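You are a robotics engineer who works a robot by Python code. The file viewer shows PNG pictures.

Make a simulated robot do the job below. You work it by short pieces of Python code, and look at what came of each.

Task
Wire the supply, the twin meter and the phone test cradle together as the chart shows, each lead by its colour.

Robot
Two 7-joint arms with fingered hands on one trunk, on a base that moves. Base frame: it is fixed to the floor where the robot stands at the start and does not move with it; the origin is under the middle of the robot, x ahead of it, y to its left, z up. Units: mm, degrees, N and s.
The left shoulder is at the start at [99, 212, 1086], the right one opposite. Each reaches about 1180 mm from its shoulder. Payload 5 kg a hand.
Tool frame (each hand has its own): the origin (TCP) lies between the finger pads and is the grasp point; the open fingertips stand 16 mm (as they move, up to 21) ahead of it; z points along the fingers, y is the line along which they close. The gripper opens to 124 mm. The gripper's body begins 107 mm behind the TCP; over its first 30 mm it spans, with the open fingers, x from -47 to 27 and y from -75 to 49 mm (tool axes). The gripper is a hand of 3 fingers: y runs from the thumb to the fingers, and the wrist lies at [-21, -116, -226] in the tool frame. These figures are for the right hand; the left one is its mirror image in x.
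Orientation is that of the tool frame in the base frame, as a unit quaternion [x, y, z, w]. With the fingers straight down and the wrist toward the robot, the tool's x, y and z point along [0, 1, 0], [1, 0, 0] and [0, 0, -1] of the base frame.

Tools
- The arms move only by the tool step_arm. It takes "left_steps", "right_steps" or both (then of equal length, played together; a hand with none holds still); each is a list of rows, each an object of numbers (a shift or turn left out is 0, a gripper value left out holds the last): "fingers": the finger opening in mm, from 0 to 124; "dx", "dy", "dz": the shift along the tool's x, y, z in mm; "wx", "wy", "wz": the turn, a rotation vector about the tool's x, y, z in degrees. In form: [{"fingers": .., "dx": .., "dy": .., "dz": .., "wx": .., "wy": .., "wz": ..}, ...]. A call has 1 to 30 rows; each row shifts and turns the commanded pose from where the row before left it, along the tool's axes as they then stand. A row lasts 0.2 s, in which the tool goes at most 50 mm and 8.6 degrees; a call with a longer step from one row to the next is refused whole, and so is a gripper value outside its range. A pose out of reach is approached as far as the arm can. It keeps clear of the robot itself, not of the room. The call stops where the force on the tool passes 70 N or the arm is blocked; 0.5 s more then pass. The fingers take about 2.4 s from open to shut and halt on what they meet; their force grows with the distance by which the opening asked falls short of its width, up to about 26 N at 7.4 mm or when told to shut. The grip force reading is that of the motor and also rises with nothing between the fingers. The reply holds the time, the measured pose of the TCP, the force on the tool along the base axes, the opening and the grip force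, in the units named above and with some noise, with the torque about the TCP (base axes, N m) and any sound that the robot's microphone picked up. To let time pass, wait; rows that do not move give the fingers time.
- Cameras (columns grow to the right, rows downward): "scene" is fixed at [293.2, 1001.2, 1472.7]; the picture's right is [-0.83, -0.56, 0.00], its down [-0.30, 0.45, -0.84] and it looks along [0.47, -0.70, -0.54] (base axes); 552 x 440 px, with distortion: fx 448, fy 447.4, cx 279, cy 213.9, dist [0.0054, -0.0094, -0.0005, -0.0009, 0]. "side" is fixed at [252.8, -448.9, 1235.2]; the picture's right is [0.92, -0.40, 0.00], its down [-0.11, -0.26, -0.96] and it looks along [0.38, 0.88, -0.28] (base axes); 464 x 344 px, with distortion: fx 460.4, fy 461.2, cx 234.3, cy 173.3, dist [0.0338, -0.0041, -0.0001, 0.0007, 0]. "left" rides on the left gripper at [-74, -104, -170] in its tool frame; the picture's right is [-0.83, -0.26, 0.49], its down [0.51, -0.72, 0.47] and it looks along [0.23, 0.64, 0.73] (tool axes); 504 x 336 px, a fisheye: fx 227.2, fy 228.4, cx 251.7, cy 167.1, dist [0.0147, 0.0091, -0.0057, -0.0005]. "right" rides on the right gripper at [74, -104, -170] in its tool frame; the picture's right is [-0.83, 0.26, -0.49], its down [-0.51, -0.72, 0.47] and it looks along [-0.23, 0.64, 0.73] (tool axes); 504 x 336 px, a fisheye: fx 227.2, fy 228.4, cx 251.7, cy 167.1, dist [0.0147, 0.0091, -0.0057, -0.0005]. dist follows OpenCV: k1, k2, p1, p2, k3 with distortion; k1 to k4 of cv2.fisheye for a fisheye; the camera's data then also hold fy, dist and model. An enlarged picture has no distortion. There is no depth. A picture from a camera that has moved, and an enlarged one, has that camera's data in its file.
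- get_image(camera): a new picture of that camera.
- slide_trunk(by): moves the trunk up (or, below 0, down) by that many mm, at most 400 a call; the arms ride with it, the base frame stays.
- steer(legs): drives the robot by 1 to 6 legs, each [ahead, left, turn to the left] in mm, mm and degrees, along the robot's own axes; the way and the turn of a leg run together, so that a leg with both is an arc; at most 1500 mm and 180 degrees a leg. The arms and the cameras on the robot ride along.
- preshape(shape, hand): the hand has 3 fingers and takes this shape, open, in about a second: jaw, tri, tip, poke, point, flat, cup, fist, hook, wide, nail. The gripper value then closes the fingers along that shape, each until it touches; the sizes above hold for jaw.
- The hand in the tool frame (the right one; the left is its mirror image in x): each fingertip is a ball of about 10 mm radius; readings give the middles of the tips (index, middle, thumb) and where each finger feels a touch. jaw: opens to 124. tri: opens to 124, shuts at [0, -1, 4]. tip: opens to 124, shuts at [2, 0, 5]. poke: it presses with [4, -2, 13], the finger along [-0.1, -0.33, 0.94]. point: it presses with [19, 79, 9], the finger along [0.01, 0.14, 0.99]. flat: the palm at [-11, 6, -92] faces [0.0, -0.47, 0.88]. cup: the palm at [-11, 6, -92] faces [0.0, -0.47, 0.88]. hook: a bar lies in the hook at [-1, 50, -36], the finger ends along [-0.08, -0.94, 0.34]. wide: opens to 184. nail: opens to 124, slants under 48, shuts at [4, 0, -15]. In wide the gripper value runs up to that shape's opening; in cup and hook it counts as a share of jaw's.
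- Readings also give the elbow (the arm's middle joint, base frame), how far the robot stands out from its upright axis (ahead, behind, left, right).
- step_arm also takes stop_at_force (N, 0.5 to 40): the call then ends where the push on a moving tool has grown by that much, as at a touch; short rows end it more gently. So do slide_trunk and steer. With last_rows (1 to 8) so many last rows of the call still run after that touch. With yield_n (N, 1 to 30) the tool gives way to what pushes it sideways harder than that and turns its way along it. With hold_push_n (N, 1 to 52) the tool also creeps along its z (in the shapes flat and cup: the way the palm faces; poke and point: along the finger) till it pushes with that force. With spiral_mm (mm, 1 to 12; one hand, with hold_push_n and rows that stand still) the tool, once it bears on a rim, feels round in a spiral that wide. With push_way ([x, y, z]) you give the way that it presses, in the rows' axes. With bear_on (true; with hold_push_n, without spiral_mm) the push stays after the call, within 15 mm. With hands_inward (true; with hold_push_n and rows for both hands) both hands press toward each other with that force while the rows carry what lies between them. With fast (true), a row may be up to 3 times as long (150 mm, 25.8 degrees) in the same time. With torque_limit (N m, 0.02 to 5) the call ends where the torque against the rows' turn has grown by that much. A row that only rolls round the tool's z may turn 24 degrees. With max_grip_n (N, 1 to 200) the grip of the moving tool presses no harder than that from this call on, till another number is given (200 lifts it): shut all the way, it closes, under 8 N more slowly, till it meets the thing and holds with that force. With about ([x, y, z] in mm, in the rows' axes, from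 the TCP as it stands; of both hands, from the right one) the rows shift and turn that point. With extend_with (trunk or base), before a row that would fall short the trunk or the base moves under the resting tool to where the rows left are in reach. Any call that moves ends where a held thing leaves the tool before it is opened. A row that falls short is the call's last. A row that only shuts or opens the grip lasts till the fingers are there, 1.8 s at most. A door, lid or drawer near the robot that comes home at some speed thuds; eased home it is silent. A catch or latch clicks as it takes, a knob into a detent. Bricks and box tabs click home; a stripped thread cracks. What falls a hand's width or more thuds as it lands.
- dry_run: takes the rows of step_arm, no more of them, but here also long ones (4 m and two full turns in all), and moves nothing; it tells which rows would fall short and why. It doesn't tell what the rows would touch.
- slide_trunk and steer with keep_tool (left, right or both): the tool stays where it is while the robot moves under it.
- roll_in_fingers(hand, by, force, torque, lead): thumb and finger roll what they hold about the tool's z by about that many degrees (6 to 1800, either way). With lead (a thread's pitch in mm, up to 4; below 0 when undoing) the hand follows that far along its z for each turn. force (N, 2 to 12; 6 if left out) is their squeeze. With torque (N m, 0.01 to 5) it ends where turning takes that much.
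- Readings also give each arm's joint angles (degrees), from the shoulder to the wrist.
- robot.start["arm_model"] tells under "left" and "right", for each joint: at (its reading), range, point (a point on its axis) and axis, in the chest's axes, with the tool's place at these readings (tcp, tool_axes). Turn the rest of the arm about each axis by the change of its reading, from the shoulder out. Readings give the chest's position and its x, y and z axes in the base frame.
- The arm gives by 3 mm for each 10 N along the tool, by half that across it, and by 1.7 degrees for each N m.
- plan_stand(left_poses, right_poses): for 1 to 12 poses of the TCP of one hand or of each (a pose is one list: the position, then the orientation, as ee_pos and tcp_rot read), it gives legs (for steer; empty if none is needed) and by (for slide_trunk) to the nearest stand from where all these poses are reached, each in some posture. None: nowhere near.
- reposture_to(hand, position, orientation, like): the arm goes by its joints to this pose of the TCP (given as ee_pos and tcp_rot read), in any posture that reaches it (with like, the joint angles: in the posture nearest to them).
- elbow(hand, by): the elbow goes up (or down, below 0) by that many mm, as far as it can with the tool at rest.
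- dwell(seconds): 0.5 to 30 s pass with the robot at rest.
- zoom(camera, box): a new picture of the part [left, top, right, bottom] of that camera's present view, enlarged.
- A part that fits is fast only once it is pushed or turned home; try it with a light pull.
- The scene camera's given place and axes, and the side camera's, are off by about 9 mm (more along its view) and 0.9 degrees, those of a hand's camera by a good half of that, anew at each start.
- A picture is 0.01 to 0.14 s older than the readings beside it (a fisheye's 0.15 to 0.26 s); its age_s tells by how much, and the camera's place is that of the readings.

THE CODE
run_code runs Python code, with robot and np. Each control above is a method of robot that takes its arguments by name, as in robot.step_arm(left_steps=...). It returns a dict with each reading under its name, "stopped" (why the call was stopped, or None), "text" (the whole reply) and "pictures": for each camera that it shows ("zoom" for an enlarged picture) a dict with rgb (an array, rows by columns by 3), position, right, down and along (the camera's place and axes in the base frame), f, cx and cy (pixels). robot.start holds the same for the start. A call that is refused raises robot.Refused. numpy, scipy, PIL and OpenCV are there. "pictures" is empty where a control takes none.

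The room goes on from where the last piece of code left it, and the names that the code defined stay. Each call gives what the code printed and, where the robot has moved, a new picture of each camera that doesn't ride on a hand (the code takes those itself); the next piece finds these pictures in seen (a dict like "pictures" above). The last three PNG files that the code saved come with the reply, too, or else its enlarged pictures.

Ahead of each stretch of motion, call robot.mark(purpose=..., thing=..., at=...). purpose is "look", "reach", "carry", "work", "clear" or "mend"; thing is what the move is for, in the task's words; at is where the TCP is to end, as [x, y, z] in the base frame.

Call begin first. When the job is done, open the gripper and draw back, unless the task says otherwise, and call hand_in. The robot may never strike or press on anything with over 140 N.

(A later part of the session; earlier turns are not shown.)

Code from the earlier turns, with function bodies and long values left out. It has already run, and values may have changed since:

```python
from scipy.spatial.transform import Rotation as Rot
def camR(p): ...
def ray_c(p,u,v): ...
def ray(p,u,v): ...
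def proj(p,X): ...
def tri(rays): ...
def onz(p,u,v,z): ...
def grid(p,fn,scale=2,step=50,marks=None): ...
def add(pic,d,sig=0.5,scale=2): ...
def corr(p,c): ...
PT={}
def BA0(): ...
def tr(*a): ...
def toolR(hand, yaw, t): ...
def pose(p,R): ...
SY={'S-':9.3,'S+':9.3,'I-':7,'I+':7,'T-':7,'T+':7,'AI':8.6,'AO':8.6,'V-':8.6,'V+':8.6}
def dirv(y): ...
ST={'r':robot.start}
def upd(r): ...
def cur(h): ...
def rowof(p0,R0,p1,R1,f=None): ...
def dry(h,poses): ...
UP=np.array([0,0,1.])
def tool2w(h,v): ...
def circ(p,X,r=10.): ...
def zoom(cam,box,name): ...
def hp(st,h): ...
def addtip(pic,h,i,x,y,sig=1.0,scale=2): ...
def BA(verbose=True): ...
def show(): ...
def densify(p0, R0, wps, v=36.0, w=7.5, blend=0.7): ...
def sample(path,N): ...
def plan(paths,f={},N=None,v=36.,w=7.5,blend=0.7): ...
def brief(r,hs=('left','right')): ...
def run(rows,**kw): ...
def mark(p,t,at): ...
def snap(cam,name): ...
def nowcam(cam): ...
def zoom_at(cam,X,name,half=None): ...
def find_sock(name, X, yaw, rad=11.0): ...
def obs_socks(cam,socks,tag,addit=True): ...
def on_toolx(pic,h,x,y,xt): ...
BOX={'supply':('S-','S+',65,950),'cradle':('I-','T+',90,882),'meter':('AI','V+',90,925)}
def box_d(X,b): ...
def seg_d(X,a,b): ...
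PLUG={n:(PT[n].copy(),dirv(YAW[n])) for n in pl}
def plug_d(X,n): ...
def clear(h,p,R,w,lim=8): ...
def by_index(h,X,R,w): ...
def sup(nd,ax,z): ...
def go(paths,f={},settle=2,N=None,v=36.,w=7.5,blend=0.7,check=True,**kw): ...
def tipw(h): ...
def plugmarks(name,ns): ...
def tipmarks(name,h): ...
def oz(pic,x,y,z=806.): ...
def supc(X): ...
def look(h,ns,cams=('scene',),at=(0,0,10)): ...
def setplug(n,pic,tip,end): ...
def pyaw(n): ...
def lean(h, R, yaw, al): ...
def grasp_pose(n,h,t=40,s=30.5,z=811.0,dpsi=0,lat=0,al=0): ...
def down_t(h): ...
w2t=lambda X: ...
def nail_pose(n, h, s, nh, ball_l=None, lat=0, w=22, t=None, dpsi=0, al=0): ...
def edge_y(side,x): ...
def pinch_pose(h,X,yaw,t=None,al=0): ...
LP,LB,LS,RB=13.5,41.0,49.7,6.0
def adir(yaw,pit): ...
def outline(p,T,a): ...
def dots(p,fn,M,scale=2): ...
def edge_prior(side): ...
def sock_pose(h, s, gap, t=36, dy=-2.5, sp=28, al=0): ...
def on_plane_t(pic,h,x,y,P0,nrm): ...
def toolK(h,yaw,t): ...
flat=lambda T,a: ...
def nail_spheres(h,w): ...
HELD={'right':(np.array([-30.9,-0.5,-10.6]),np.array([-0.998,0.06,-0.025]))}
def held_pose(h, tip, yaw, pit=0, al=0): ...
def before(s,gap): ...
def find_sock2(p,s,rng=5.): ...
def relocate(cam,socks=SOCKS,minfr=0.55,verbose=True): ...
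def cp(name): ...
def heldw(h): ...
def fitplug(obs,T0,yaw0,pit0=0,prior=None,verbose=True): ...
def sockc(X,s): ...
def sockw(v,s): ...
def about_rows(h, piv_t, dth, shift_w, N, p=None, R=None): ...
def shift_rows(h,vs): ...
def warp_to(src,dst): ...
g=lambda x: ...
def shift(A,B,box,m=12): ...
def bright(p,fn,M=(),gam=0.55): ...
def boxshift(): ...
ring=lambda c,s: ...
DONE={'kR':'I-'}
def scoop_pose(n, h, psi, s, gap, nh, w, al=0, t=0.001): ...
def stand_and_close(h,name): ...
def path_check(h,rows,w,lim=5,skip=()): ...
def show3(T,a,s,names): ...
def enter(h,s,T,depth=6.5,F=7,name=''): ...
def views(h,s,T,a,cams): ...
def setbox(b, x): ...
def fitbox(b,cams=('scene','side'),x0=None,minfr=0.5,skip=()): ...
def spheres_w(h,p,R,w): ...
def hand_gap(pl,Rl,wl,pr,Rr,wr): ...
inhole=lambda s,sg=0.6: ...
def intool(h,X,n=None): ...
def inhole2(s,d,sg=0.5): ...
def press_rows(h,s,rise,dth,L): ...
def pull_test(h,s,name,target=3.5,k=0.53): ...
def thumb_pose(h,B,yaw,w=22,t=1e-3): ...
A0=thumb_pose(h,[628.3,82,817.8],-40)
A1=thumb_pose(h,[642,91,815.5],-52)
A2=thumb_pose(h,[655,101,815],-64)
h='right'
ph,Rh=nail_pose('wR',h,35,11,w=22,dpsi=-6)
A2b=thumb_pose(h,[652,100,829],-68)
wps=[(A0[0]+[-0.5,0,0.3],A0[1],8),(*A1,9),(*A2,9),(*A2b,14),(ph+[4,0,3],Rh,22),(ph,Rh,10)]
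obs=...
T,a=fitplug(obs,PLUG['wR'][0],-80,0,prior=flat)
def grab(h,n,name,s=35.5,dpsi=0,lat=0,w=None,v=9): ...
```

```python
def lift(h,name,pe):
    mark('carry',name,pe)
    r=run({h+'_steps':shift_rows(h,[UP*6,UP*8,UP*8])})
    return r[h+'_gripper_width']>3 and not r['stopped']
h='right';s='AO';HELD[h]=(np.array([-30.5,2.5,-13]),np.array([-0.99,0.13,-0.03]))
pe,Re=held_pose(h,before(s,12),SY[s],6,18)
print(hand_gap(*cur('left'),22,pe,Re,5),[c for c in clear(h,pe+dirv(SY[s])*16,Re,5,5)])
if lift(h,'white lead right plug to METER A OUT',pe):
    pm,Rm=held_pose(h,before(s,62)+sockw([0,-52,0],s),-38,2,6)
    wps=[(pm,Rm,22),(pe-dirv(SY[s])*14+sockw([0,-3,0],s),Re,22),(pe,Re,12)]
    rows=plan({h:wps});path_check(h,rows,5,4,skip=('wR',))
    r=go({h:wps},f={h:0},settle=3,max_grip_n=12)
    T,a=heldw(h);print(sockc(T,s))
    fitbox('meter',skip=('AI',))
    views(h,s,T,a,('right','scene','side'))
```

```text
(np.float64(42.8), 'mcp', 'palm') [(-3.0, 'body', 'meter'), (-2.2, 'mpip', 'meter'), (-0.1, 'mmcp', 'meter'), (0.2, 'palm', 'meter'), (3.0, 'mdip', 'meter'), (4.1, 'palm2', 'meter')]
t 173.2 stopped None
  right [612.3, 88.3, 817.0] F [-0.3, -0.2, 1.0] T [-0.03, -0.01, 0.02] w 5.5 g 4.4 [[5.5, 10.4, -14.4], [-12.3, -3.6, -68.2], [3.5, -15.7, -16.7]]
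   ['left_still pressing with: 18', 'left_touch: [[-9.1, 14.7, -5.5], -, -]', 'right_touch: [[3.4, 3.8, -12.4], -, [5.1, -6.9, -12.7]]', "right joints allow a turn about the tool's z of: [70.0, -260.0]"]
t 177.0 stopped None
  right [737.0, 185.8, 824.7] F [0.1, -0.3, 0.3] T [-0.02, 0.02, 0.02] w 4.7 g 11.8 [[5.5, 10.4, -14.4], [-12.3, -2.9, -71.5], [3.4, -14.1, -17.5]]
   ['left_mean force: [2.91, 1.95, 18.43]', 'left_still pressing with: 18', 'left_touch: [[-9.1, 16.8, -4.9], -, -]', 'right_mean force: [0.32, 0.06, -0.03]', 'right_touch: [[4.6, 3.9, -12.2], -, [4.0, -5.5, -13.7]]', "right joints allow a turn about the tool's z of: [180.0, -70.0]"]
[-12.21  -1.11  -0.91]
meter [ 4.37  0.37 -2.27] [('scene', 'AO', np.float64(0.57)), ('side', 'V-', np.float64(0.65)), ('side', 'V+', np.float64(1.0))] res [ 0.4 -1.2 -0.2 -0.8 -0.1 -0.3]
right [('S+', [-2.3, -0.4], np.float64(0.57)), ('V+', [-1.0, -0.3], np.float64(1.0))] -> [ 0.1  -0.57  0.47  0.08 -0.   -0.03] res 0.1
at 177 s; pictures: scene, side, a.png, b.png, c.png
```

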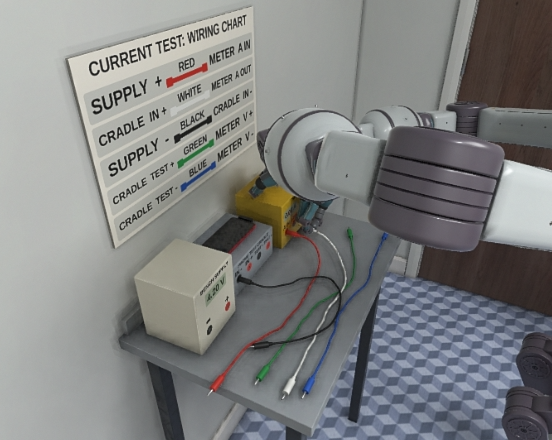

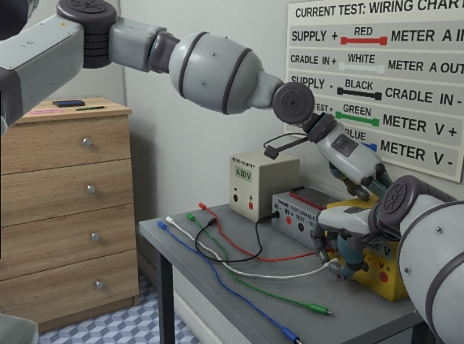

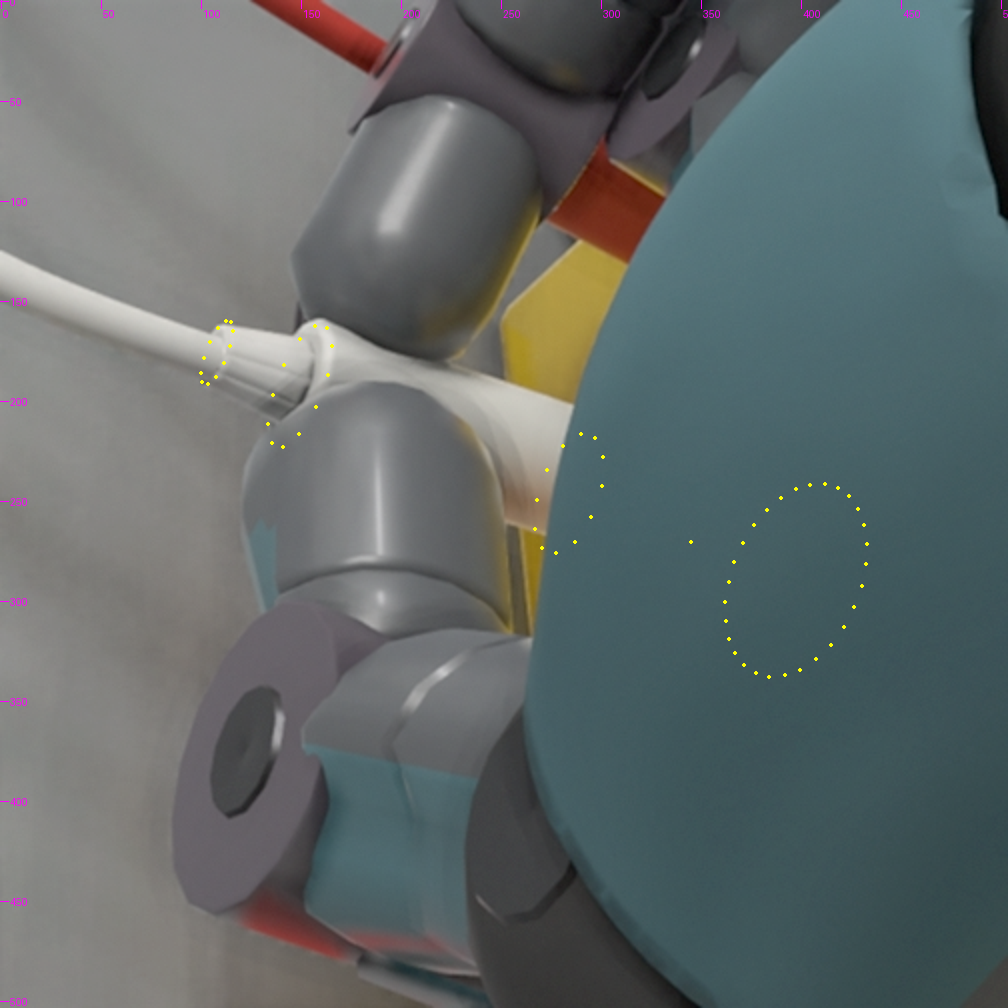

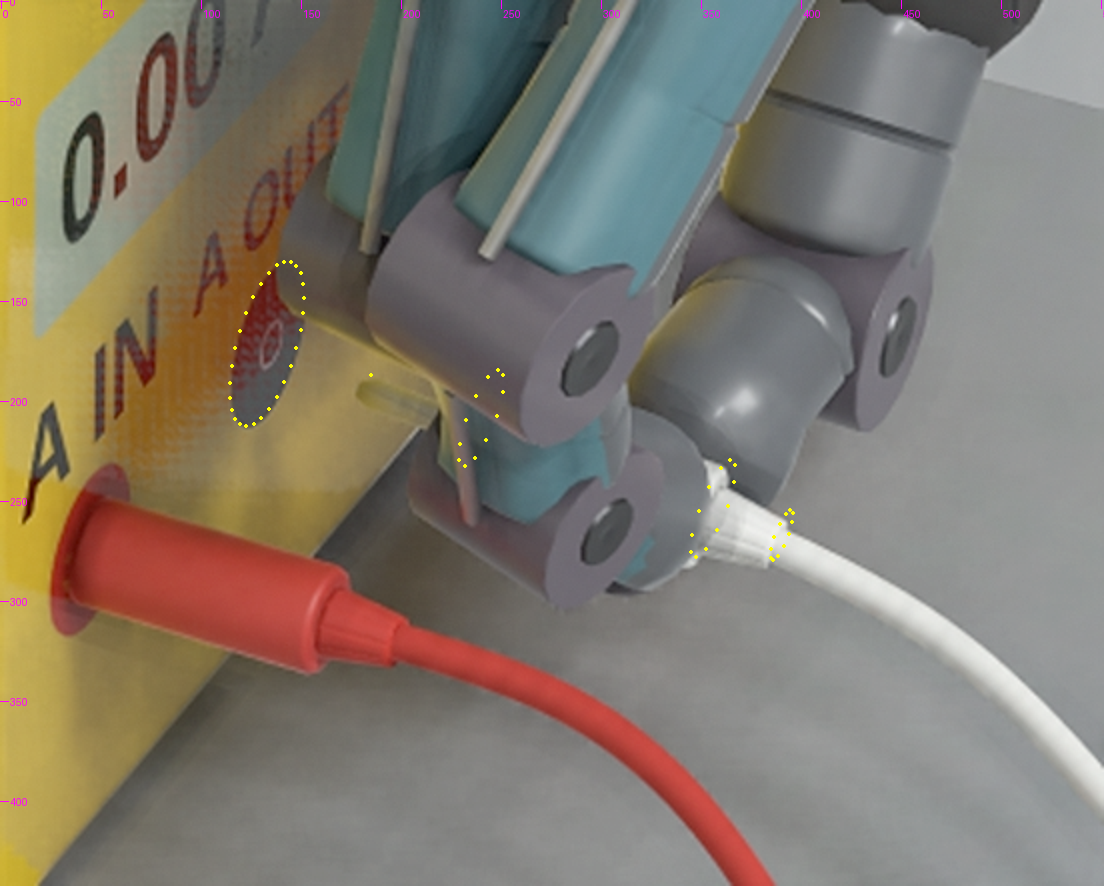

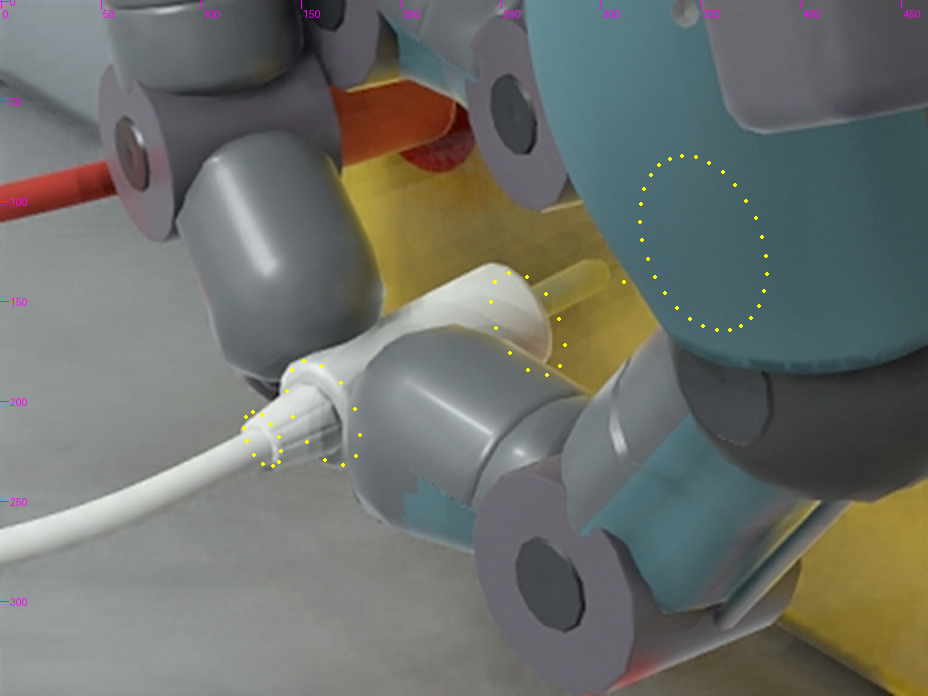

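```python
obs=[('r_m',LS,216,354,0.5),('r_m','b',318,319,.5),('r_m','e',500,378,.5),('r_m','e',570,403,.5),('r_m','e',530,531,.5),
('s_m',0,357,390),('s_m',LS,776,545),('s_m','b',692,567),
('d_m',0,609,267),('d_m',LS,260,444),('d_m','b',298,362),('d_m','f',495,263),('d_m','f',551,340),('d_m','e',430,293)]
T,a=fitplug(obs,T,7,6)
p,R=cur(h);HELD[h]=(R.T@(T-p),R.T@a);print(sockc(T,s),HELD[h])
def best_entry(h,s,al,mis=9,depth=4.,verbose=True):
    best=None
    for ph in np.arange(-80,81,10):
        yw,pt=mis*np.sin(np.radians(ph)),mis*np.cos(np.radians(ph))
        pe,Re=held_pose(h,PT[s]+dirv(SY[s])*depth,SY[s]+yw,pt,al)
        c=[(round(d-(2.2 if n in('mpip','mdip') else -4 if n=='body' else 0),1),n,b) for d,n,b in clear(h,pe,Re,5,12) if b in BOX]
        m=min(c) if c else (12,)
        if best is None or m[0]>best[0][0]: best=(m,yw,pt,sorted(c)[:4])
    if verbose: print('mis',mis,best)
    return best[1],best[2]
for mis in (7,9,11): best_entry(h,s,18,mis)
```

```text
tip [766.82 186.98 839.19] yaw 8.9 pitch 7.5 sd [0.15 0.25 0.22 0.44 0.38]
  res r/49.7:[-0.3, -0.0] r/b:[0.6] r/e:[1.0] r/e:[1.0] r/e:[0.7] s/0:[0.1, -1.1] s/49.7:[-0.3, 0.1] s/b:[1.9] d/0:[-1.5, 0.3] d/49.7:[-0.3, -0.4] d/b:[0.0] d/f:[1.0] d/f:[1.0] d/e:[0.4]
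[-12.     2.1   -0.68] (array([-30.33,   5.54, -12.23]), array([-0.98,  0.18, -0.04]))
mis 7 ((-4.5, 'mpip', 'meter'), np.float64(3.4999999999999996), np.float64(6.062177826491071), [(-4.5, 'mpip', 'meter'), (-1.8, 'body', 'meter'), (-1.6, 'mmcp', 'meter'), (-0.6, 'palm', 'meter')])
mis 9 ((-3.1, 'mpip', 'meter'), np.float64(4.499999999999999), np.float64(7.794228634059948), [(-3.1, 'mpip', 'meter'), (-1.5, 'body', 'meter'), (-0.2, 'palm', 'meter'), (0.6, 'mmcp', 'meter')])
mis 11 ((-1.6, 'mpip', 'meter'), np.float64(5.499999999999999), np.float64(9.526279441628827), [(-1.6, 'mpip', 'meter'), (-1.2, 'body', 'meter'), (0.4, 'palm', 'meter'), (1.4, 'mdip', 'meter')])
at 177 s; pictures: none, as the robot has not moved
```

```python
def start_pin(h,s,al,yw,pt,name,F=8,L=9):
    p1,R1=held_pose(h,before(s,2.5),SY[s]+yw,pt,al);p,R=cur(h)
    mark('work',name,p1+dirv(SY[s])*6)
    rv=Rot.from_matrix(R.T@R1).as_rotvec();N=max(3,int(np.ceil(np.degrees(np.linalg.norm(rv))/2.5)))
    Tt=HELD[h][0];T0=p+R@Tt;T1=p1+R1@Tt;c0=sockc(T0,s);c1=sockc(T1,s);P=[];RR=[]
    for i in range(N+1):
        f=i/N;g=min(1,f*1.4);Ri=R@Rot.from_rotvec(rv*g).as_matrix()
        Ti=PT[s]+sockw([c0[0]+(c1[0]-c0[0])*f,c0[1]*(1-g),c0[2]*(1-g)],s);RR.append(Ri);P.append(Ti-Ri@Tt)
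    rows=[rowof(P[i],RR[i],P[i+1],RR[i+1]) for i in range(N)]
    n=int(np.ceil(L/1.8));rows+=[dict(zip(('dx','dy','dz'),map(float,R1.T@dirv(SY[s])*L/n))) for _ in range(n)]
    r=run({h+'_steps':rows+[{'dx':0.0}]*3},stop_at_force=F)
    T,a=heldw(h);print('tip by readings',sockc(T,s));return T,a
T,a=start_pin(h,s,18,5.5,9.5,'white lead right plug into METER A OUT')
views(h,s,T,a,('right','scene','side'))
```

```text
t 179.7 stopped None
  right [754.8, 186.4, 825.2] F [-6.7, -0.9, 0.2] T [-0.01, -0.11, -0.01] w 4.6 g 12.0 [[5.6, 11.0, -15.3], [-12.3, -2.9, -71.5], [4.2, -14.2, -16.4]]
   ['left_mean force: [3.72, 1.85, 18.11]', 'left_still pressing with: 18', 'left_touch: [[-8.4, 16.1, -4.1], -, -]', 'right_mean force: [-7.05, -0.91, -0.01]', 'right_touch: [[3.5, 4.6, -12.6], -, [4.4, -6.9, -13.7]]', "right joints allow a turn about the tool's z of: [180.0, -80.0]"]
tip by readings [5.31 2.17 0.84]
right [('I+', [-6.3, 1.1], np.float64(0.61)), ('V+', [-2.4, 1.2], np.float64(1.0))] -> [-0.65 -1.04  0.88  0.17 -0.08  0.03] res 0.1
at 180 s; pictures: scene, side, a.png, b.png, c.png
```

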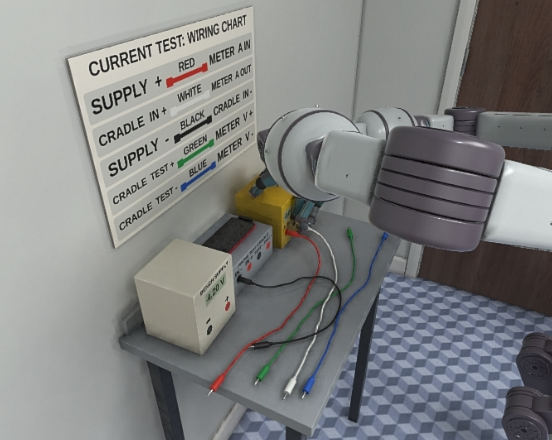

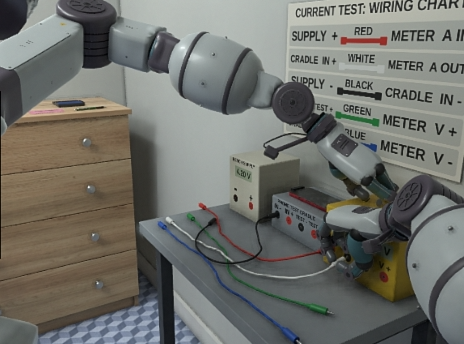

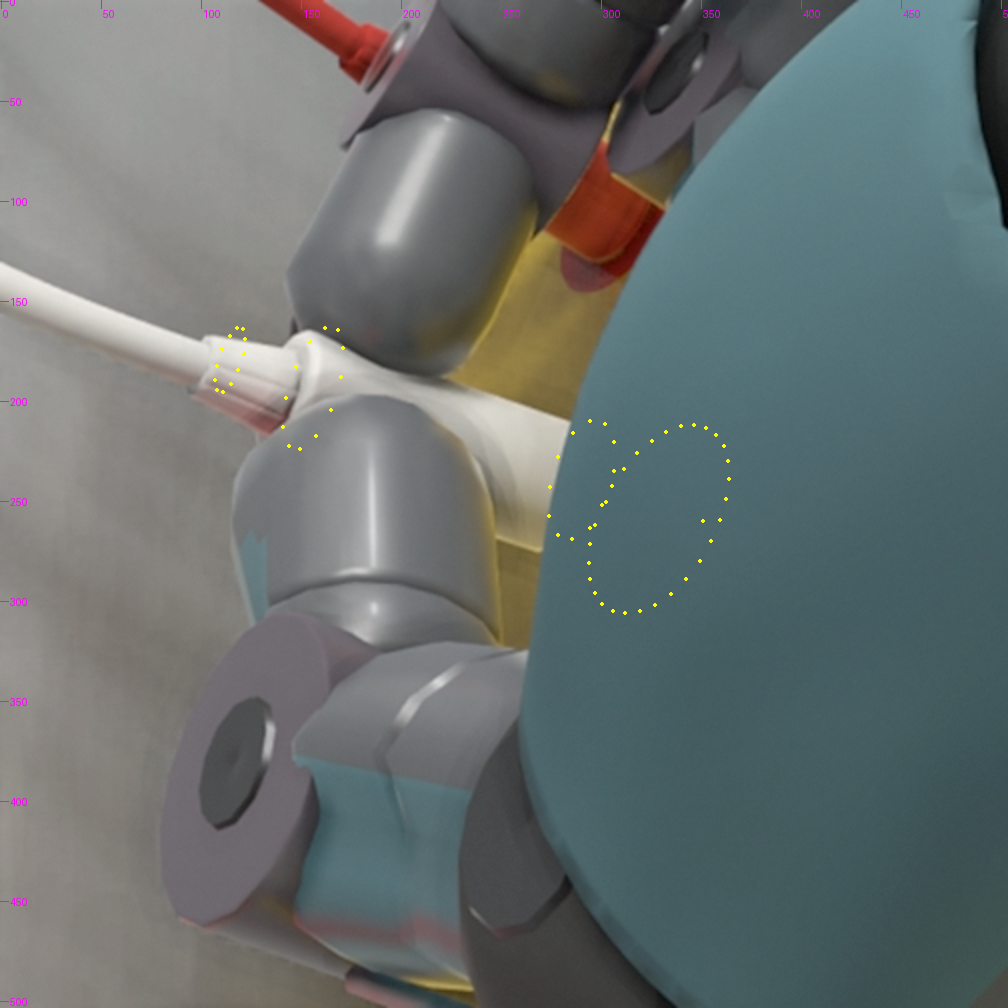

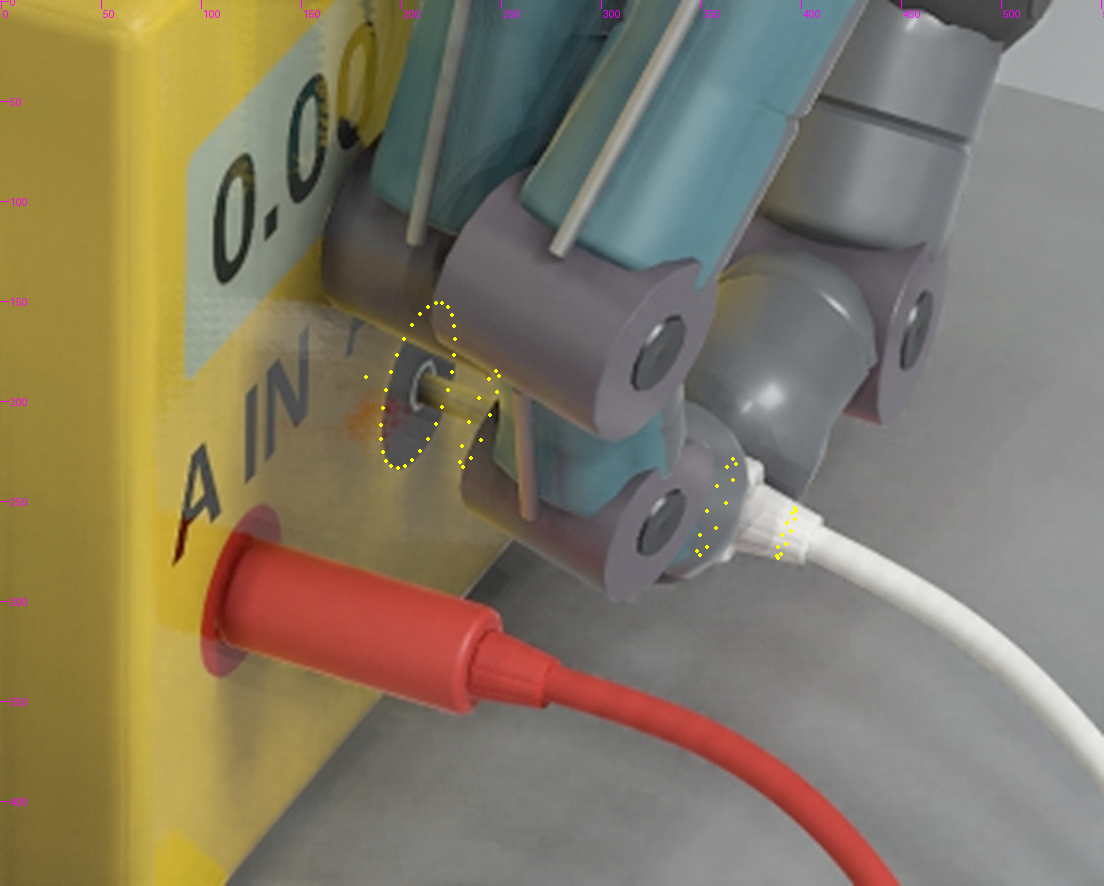

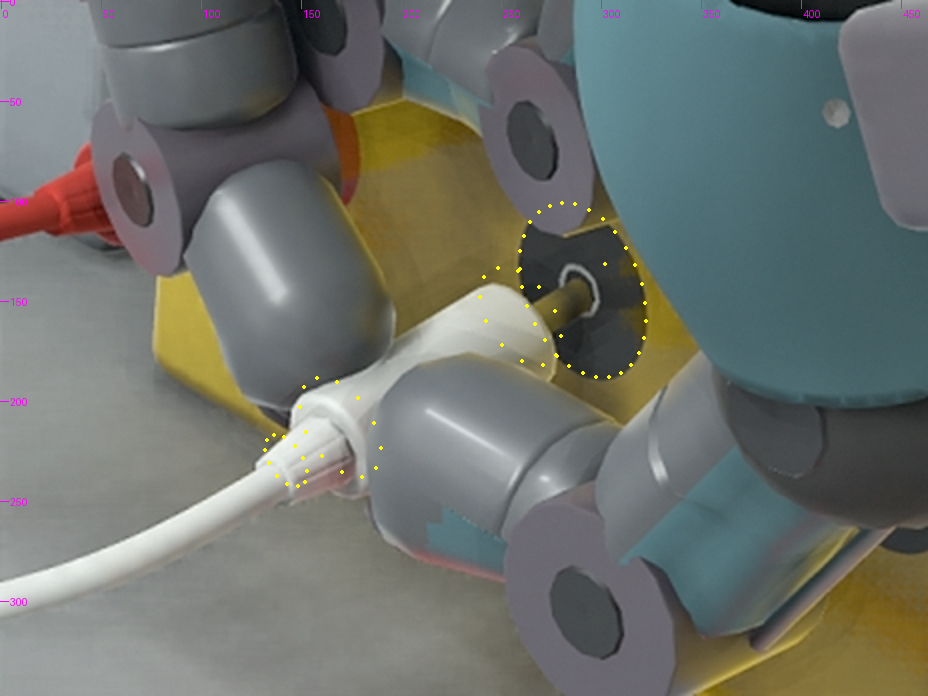

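```python
obs=[('r_m',LS,201,367,0.5),('r_m','b',310,331,.5),('r_m','e',490,393,.5),('r_m','e',565,420,.5),('r_m','e',530,549,.5),
('s_m',LS,811,540),('s_m','b',756,458),('s_m','b',727,562),('s_m','p',470,392),('s_m','p',470,422),
('d_m',LS,276,480),('d_m','b',310,394),('d_m','b',353,499),('d_m','f',495,284),('d_m','f',556,362),('d_m','e',430,320)]
T,a=fitplug(obs,T,12,9)
p,R=cur(h);print(sockc(T,s),sockc(T-a*35,s),R.T@(T-p),R.T@a,SY[s]);print(clear(h,p,R,5,6))
```

```text
tip [781.78 186.72 840.16] yaw 11.4 pitch 9.9 sd [0.19 0.3  0.26 0.52 0.44]
  res r/49.7:[-0.5, -0.3] r/b:[0.6] r/e:[0.5] r/e:[0.4] r/e:[1.0] s/49.7:[0.5, -0.5] s/b:[2.1] s/b:[2.2] s/p:[-1.7] s/p:[-1.3] d/49.7:[0.4, -0.1] d/b:[0.8] d/b:[1.9] d/f:[1.2] d/f:[1.3] d/e:[0.5]
[2.84 0.15 0.3 ] [-31.52  -2.81  -5.71] [-27.96   3.37 -12.6 ] [-0.98  0.17 -0.05] 6.44589583281931
[(-5.7, 'body', 'meter'), (-0.8, 'mpip', 'meter'), (0.5, 'palm', 'meter'), (2.1, 'mmcp', 'meter'), (2.3, 'mdip', 'meter'), (3.4, 'palm2', 'meter')]
at 180 s; pictures: none, as the robot has not moved
```

```python
def regrip(h,s,al,X,name,t=36,w=14.,dry=False):
    G=np.array([4.7 if h=='right' else -4.7,-1.2,-15.8])
    Rt=lean(h,toolR(h,SY[s],t),SY[s],al);Xw=PT[s]+sockw(X,s);pe=Xw-Rt@G
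    print('clear',clear(h,pe,Rt,w,4))
    p,R=cur(h);X0=p+R@G;rv=Rot.from_matrix(R.T@Rt).as_rotvec();N=int(np.ceil(np.degrees(np.linalg.norm(rv))/7))
    RR=[R@Rot.from_rotvec(rv*i/N).as_matrix() for i in range(N+1)];P=[X0+(Xw-X0)*i/N-RR[i]@G for i in range(N+1)]
    rows=[{'fingers':w}]+[rowof(P[i],RR[i],P[i+1],RR[i+1]) for i in range(N)]+[{'dx':0.0}]*3
    if dry: path_check(h,{h+'_steps':rows},w,4);return
    mark('work',name+': grip for the press',pe)
    r=run({h+'_steps':rows});p,R=cur(h)
    for c in ST['r'][h+'_fingertips'][::2]: print(c,sockc(p+R@np.array(c),s))
    return r
h='right';s='AO'
r=regrip(h,s,18,[-31,-0.8,-4.8],'white lead right plug in METER A OUT')
views(h,s,T,a,('right','scene','side'))
```

```text
clear [(2.5, 'dip', 'rR')]
t 182.4 stopped None
  right [763.7, 187.5, 824.6] F [0.2, -0.5, -0.5] T [0.01, -0.02, 0.01] w 12.3 g 0.0 [[5.6, 14.4, -14.3], [-12.3, -2.9, -71.5], [3.6, -16.7, -17.3]]
   ['left_mean force: [2.83, 1.11, 18.33]', 'left_still pressing with: 18', 'left_touch: [[-9.2, 16.2, -4.2], -, -]', 'right_mean force: [0.05, 0.19, 0.39]', "right joints allow a turn about the tool's z of: [170.0, -240.0]"]
[5.6, 14.4, -14.3] [-28.    13.99  -2.88]
[3.6, -16.7, -17.3] [-28.02 -16.68  -9.17]
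right [('S-', [-0.2, -0.6], np.float64(0.55)), ('S+', [-0.5, -0.4], np.float64(0.69)), ('I+', [0.1, 0.1], np.float64(0.98)), ('T-', [-0.3, 0.3], np.float64(1.0)), ('V+', [-0.3, 1.1], np.float64(1.0))] -> [-0.64  0.32  0.41  0.08  0.04  0.22] res 0.9
at 182 s; pictures: scene, side, a.png, b.png, c.png
```

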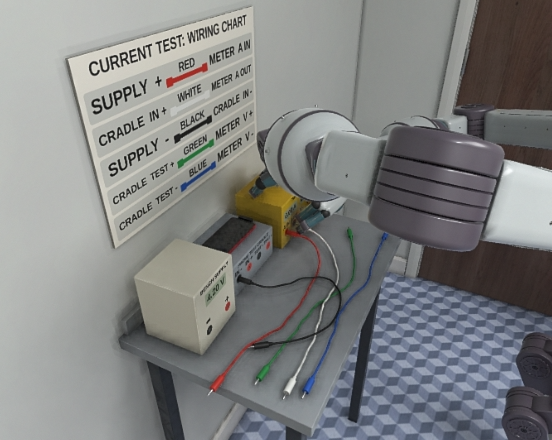

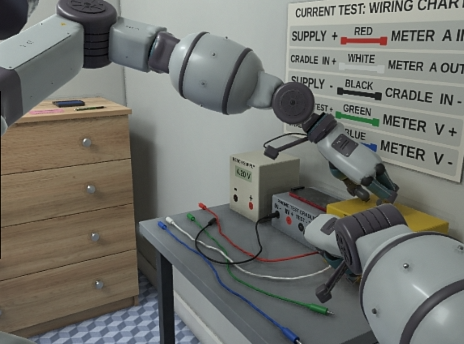

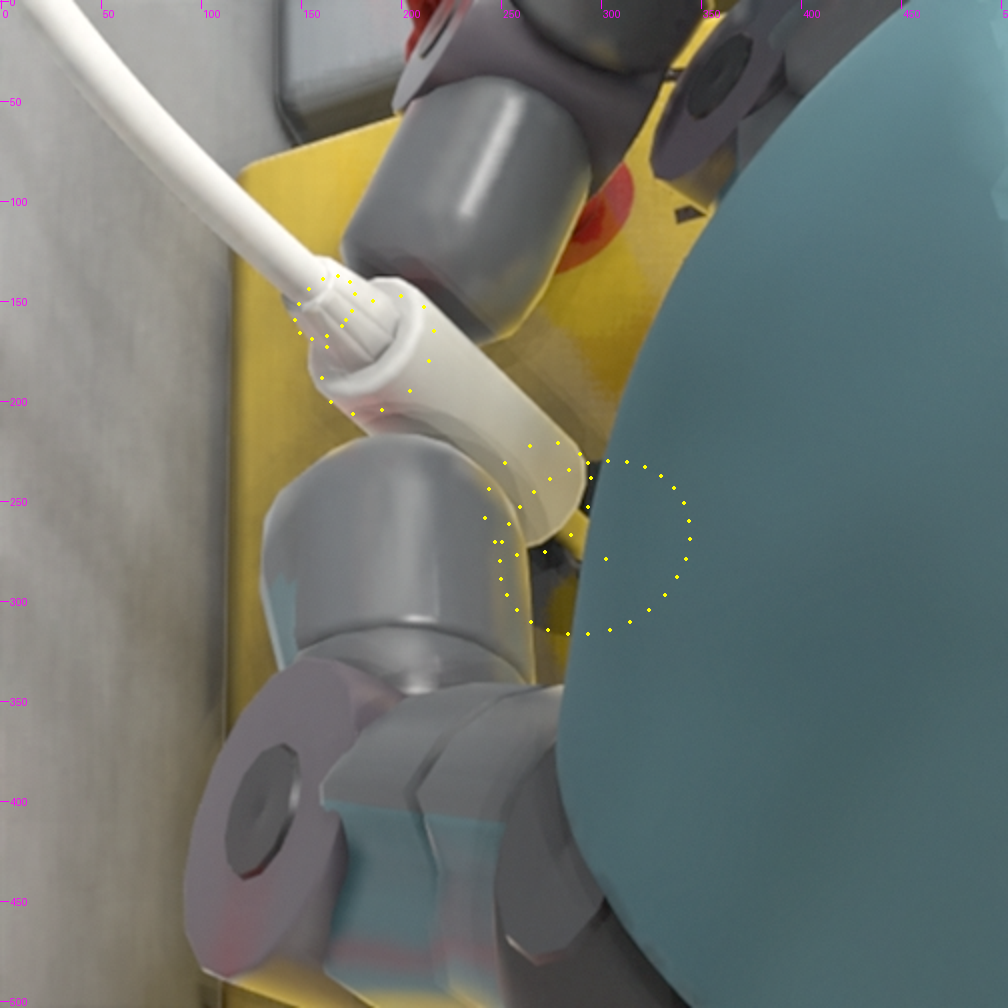

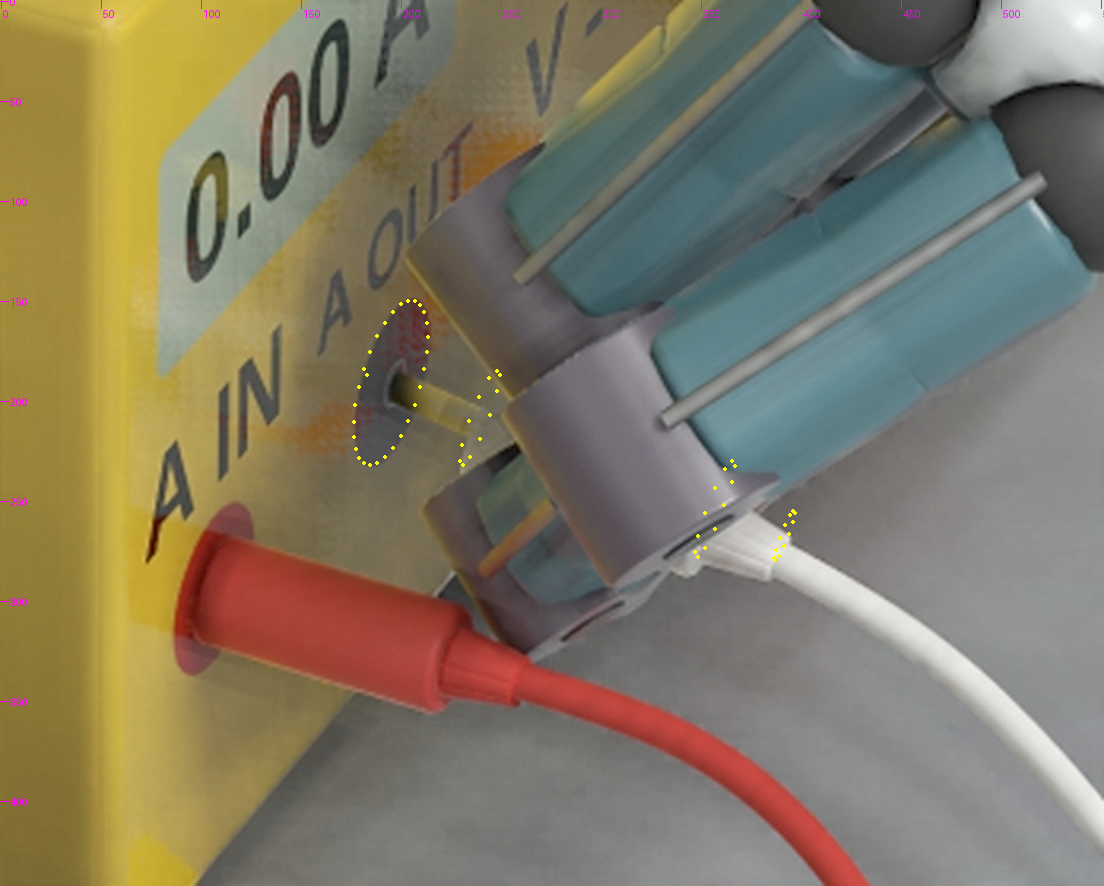

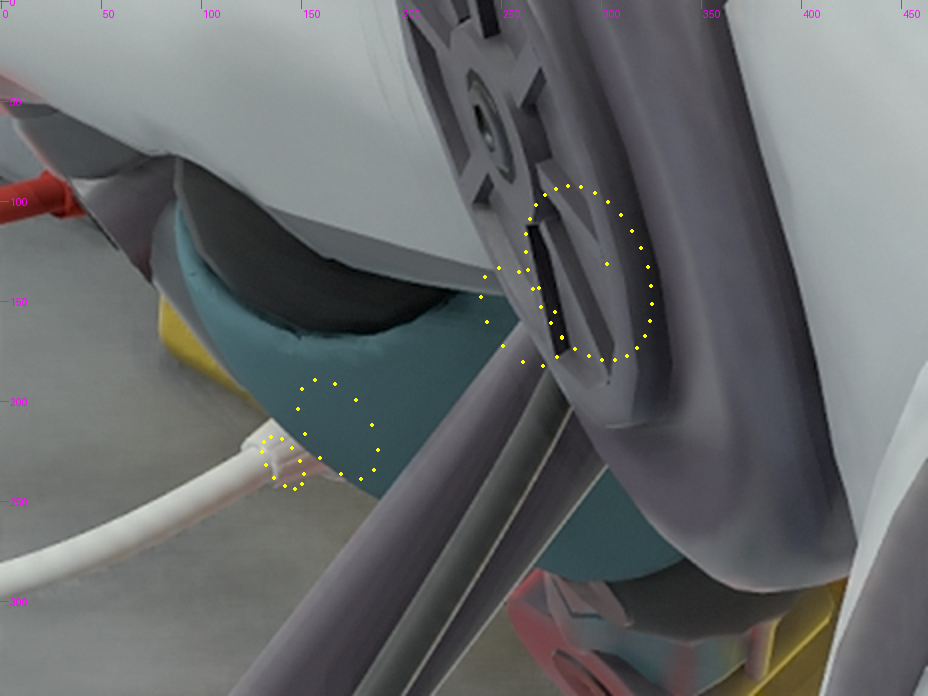

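```python
def close_press(h,s,adj,rise,name,dth=-5,L=18.5,lat=0):
    p,R=cur(h);mark('work',name,p+sockw([11,0,rise],s))
    rows=shift_rows(h,[sockw(adj,s)])+[{'fingers':0.0},{'dx':0.0}] if np.linalg.norm(adj)>2 else [dict(shift_rows(h,[sockw(adj,s)])[0],fingers=0.0),{'dx':0.0}]
    r=run({h+'_steps':rows},max_grip_n=20)
    if r[h+'_gripper_width']<5.5 or r['stopped']: print('odd grip');return r
    p,R=cur(h);G=np.array([4.7 if h=='right' else -4.7,-1.2,-15.5])
    r1,p1,R1=about_rows(h,G,dth,sockw([2.5,lat,rise],s),2)
    n=int(np.ceil((L-2.5)/2.2));r2,p2,R2=about_rows(h,G,0,sockw([L-2.5,0,0],s),n,p1,R1)
    r=run({h+'_steps':r1+r2+[{'dx':0.0}]*3},stop_at_force=20)
    p2,R2=cur(h);print('pinch moved',sockc(p2+R2@G,s)-sockc(p+R@G,s),'now',sockc(p2+R2@G,s));return r
r=close_press(h,s,[-3,0.5,0.7],4.8,'white lead right plug into METER A OUT')
T2=PT[s]+dirv(SY[s])*13.5;a2=dirv(SY[s])
if 'snap' in r['text']: r=pull_test(h,s,'white lead plug in METER A OUT')
views(h,s,T2,a2,('right','scene'))
q=zoom('scene',[195,200,425,415],'s_all');grid(q,'c.png')
```

```text
t 183.9 stopped None
  right [758.4, 186.9, 825.9] F [-0.9, -0.9, 1.2] T [-0.02, -0.05, -0.05] w 6.2 g 19.8 [[7.6, 12.1, -14.7], [-12.2, -3.9, -66.4], [3.2, -13.5, -17.5]]
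   ['left_mean force: [2.42, 1.4, 18.56]', 'left_still pressing with: 18', 'left_touch: [[-8.7, 14.3, -4.9], -, -]', 'right_mean force: [-0.14, -0.28, -0.26]', 'right_touch: [[7.0, 4.6, -13.4], -, [4.6, -6.5, -16.1]]', "right joints allow a turn about the tool's z of: [170.0, -240.0]"]
t 186.7 stopped None
  right [772.9, 190.0, 830.5] F [-8.9, -2.5, -0.6] T [0.06, -0.04, -0.03] w 6.1 g 19.7 [[7.6, 12.1, -14.7], [-12.3, -2.4, -71.2], [5.4, -14.0, -18.1]]
   ['left_mean force: [4.07, 2.08, 17.09]', 'left_still pressing with: 18', 'left_touch: [[-8.8, 16.2, -5.7], -, -]', 'right_mean force: [-9.64, -2.2, -0.35]', 'right_touch: [[9.1, 4.7, -14.3], -, [4.7, -6.7, -13.9]]', "right joints allow a turn about the tool's z of: [170.0, -190.0]", 'heard: snap']
pinch moved [15.61  1.2   5.61] now [-17.65  -0.11   0.57]
t 188.0 stopped None
  right [769.9, 188.6, 831.1] F [1.8, 0.2, 0.0] T [0.03, 0.07, -0.02] w 5.3 g 19.7 [[8.4, 12.3, -13.8], [-12.3, -2.4, -71.2], [4.0, -13.6, -16.5]]
   ['left_mean force: [2.08, 1.22, 18.8]', 'left_still pressing with: 18', 'left_touch: [[-9.3, 15.2, -4.6], -, -]', 'right_mean force: [1.72, -0.24, 0.01]', 'right_touch: [[8.1, 4.4, -13.2], -, [3.7, -6.0, -14.2]]', "right joints allow a turn about the tool's z of: [170.0, -200.0]"]
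pull 1.6821831081727763 moved [-3.14 -1.05  0.6 ]
right [('S-', [-2.8, -1.0], np.float64(0.65)), ('S+', [-2.9, -0.6], np.float64(0.78)), ('I+', [-1.3, -0.6], np.float64(0.98)), ('T-', [-1.3, -0.6], np.float64(1.0)), ('V+', [-0.7, -0.3], np.float64(1.0))] -> [ 0.24 -0.05  0.25  0.16  0.03  0.05] res 0.8
at 188 s; pictures: scene, side, a.png, b.png, c.png
```

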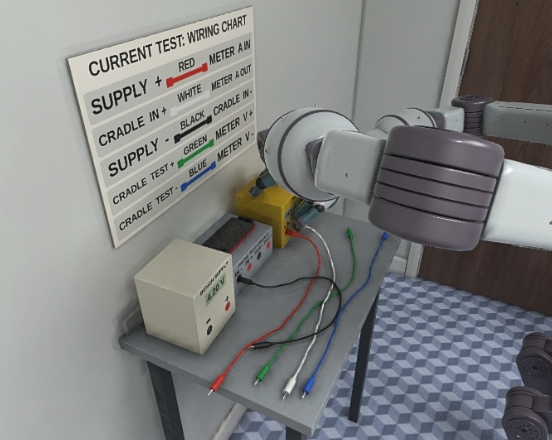

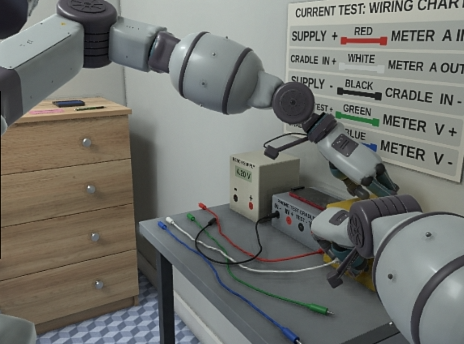

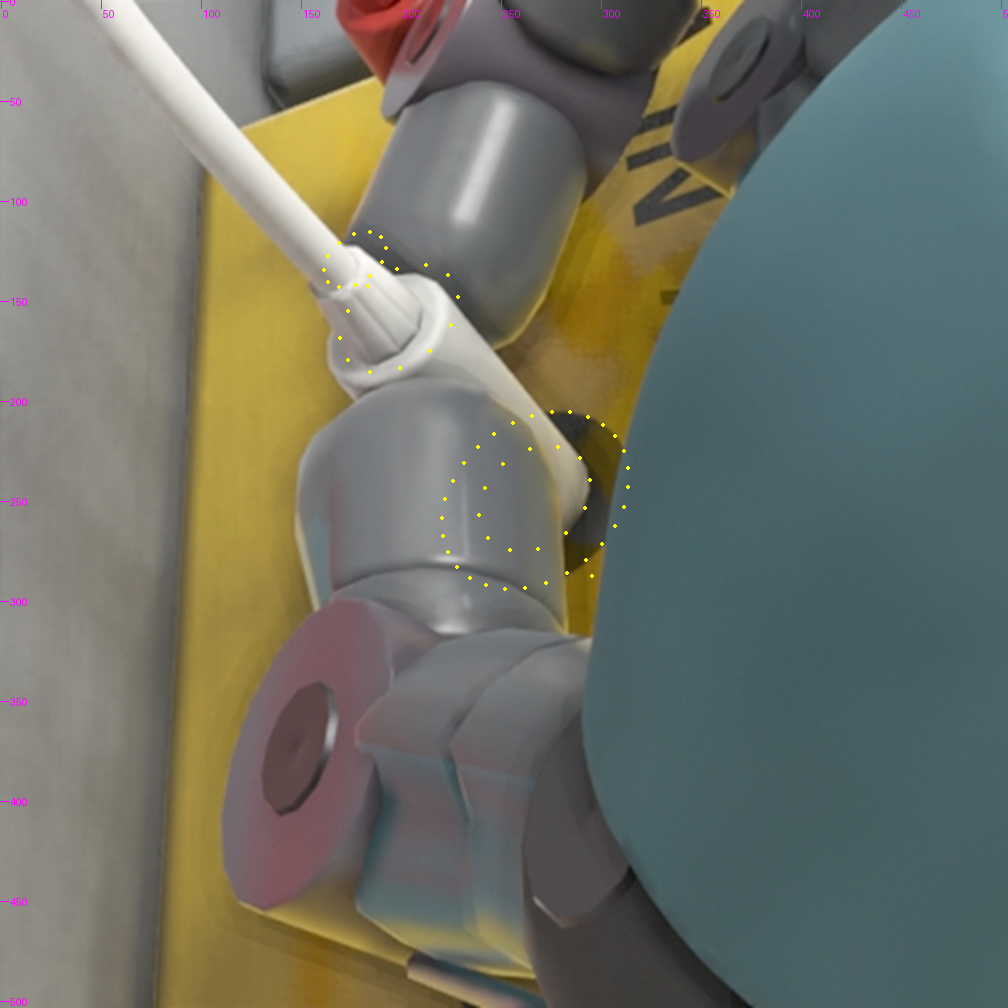

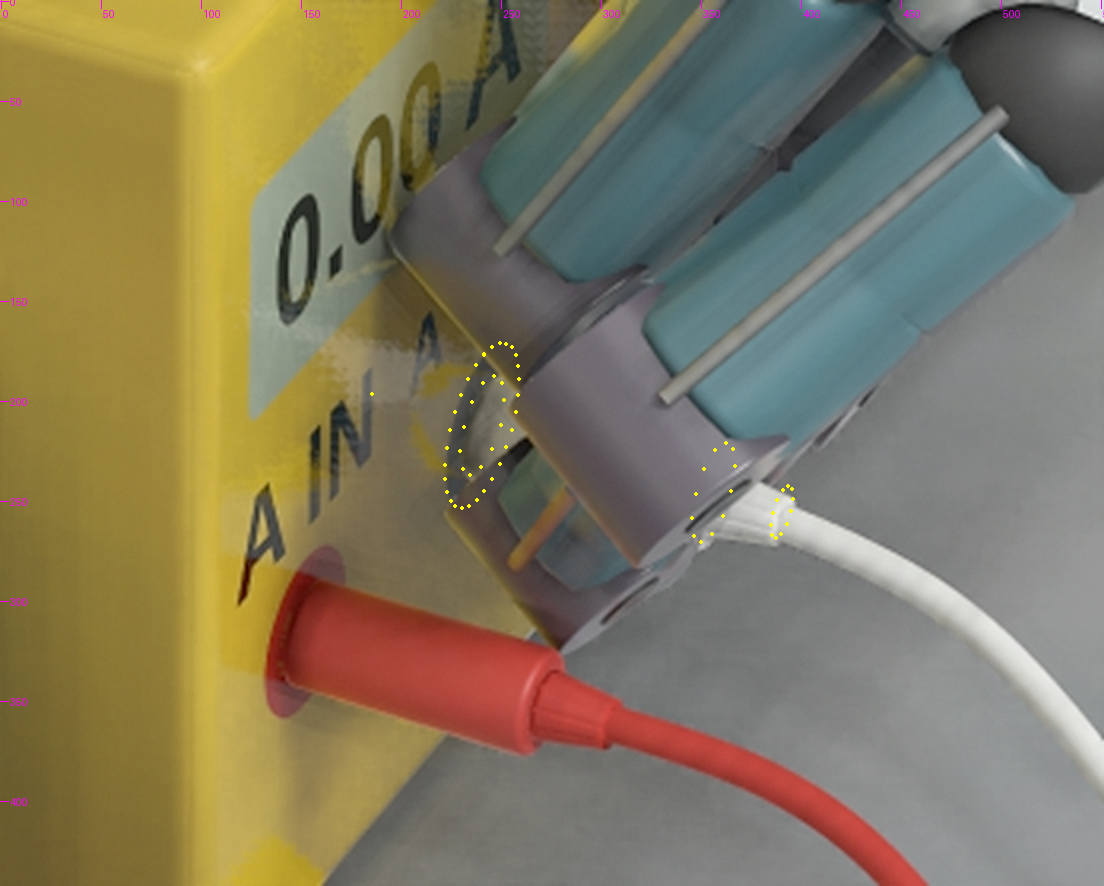

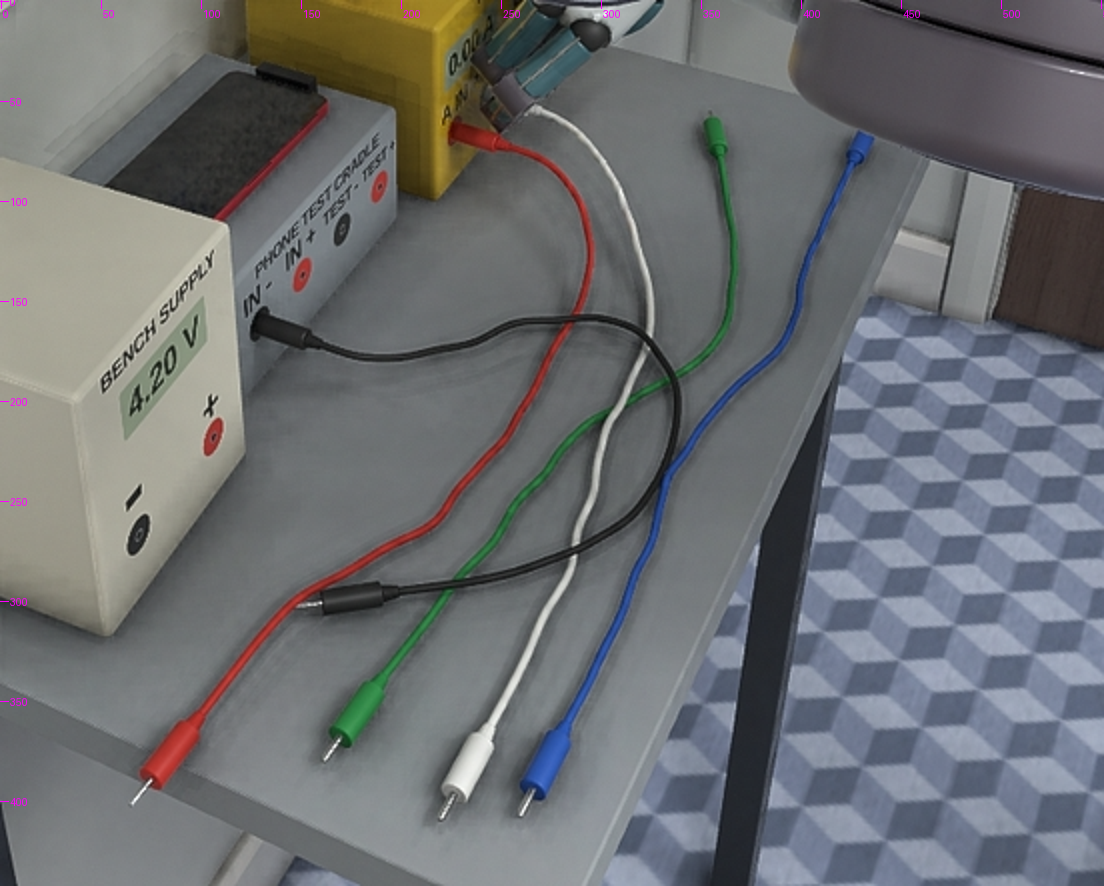

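```python
DONE['wR']='AO';PLUG['wR']=(T2,a2)
def release_to(h,s,name,n,nname,dpsi,s_=35.5,via=None,w=22,nh=11,extra=()):
    p0,R0=cur(h);ph,Rh=nail_pose(n,h,s_,nh,w=22,dpsi=dpsi)
    up=-R0[:,2]*0+UP
    mark('clear',name,p0+sockw([-8,0,22],s))
    r=run({h+'_steps':[{'fingers':16.0},{'dx':0.0}]})
    p0,R0=cur(h);m=1 if h=='right' else -1
    rv=Rot.from_matrix(R0.T@Rh).as_rotvec();Rm=R0@Rot.from_rotvec(rv*0.3).as_matrix()
    wps=[(p0+sockw([-9,-5*m,20],s),R0,12),(p0+sockw([-45,-30*m,34],s) if via is None else np.array(via,float),Rm,30),*extra,(ph+[0,0,22],Rh),(ph,Rh,14)]
    rows=plan({h:wps});path_check(h,rows,16,2)
    mark('reach',nname,ph)
    r=go({h:wps},f={h:{4:w}},settle=3)
    return r
r=release_to(h,s,'white lead plug in METER A OUT','bR','blue lead right plug',4)
relocate('right',socks=['T-','T+','V-','V+','I+'])
look(h,['bR'],at=(0,0,0),cams=('side',))
```

```text
t 189.7 stopped None
  right [769.4, 189.0, 831.1] F [-0.5, 0.3, 0.0] T [-0.02, -0.01, -0.01] w 16.3 g 0.0 [[4.4, 18.2, -14.1], [-12.4, -4.2, -58.0], [3.3, -18.5, -17.5]]
   ['left_mean force: [2.71, 0.96, 18.46]', 'left_still pressing with: 18', 'left_touch: [[-10.1, 16.3, -5.2], -, -]', 'right_mean force: [0.49, -0.25, 0.11]', "right joints allow a turn about the tool's z of: [170.0, -200.0]"]
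  row 0 [768. 188. 835.] [(1.0, 'tb', 'wR')]
t 193.8 stopped None
  right [579.1, 66.7, 809.0] F [0.4, 0.1, 0.0] T [0.03, -0.04, 0.01] w 20.4 g 0.1 [[5.2, 21.4, -13.9], [-11.8, -4.0, -57.3], [2.1, -21.6, -16.9]]
   ['left_mean force: [2.33, 1.35, 18.3]', 'left_still pressing with: 18', 'left_touch: [[-8.6, 17.0, -5.5], -, -]', 'right_mean force: [0.21, 0.12, -0.3]', "right joints allow a turn about the tool's z of: [80.0, -250.0]"]
right [('T-', [0.0, -0.6], np.float64(1.0)), ('T+', [0.2, -0.4], np.float64(1.0)), ('V-', [0.0, 0.1], np.float64(1.0)), ('V+', [0.0, 0.2], np.float64(1.0))] -> [ 0.15  0.16  0.02  0.04 -0.09  0.14] res 0.5
at 194 s; pictures: scene, side, a.png, b.png
```

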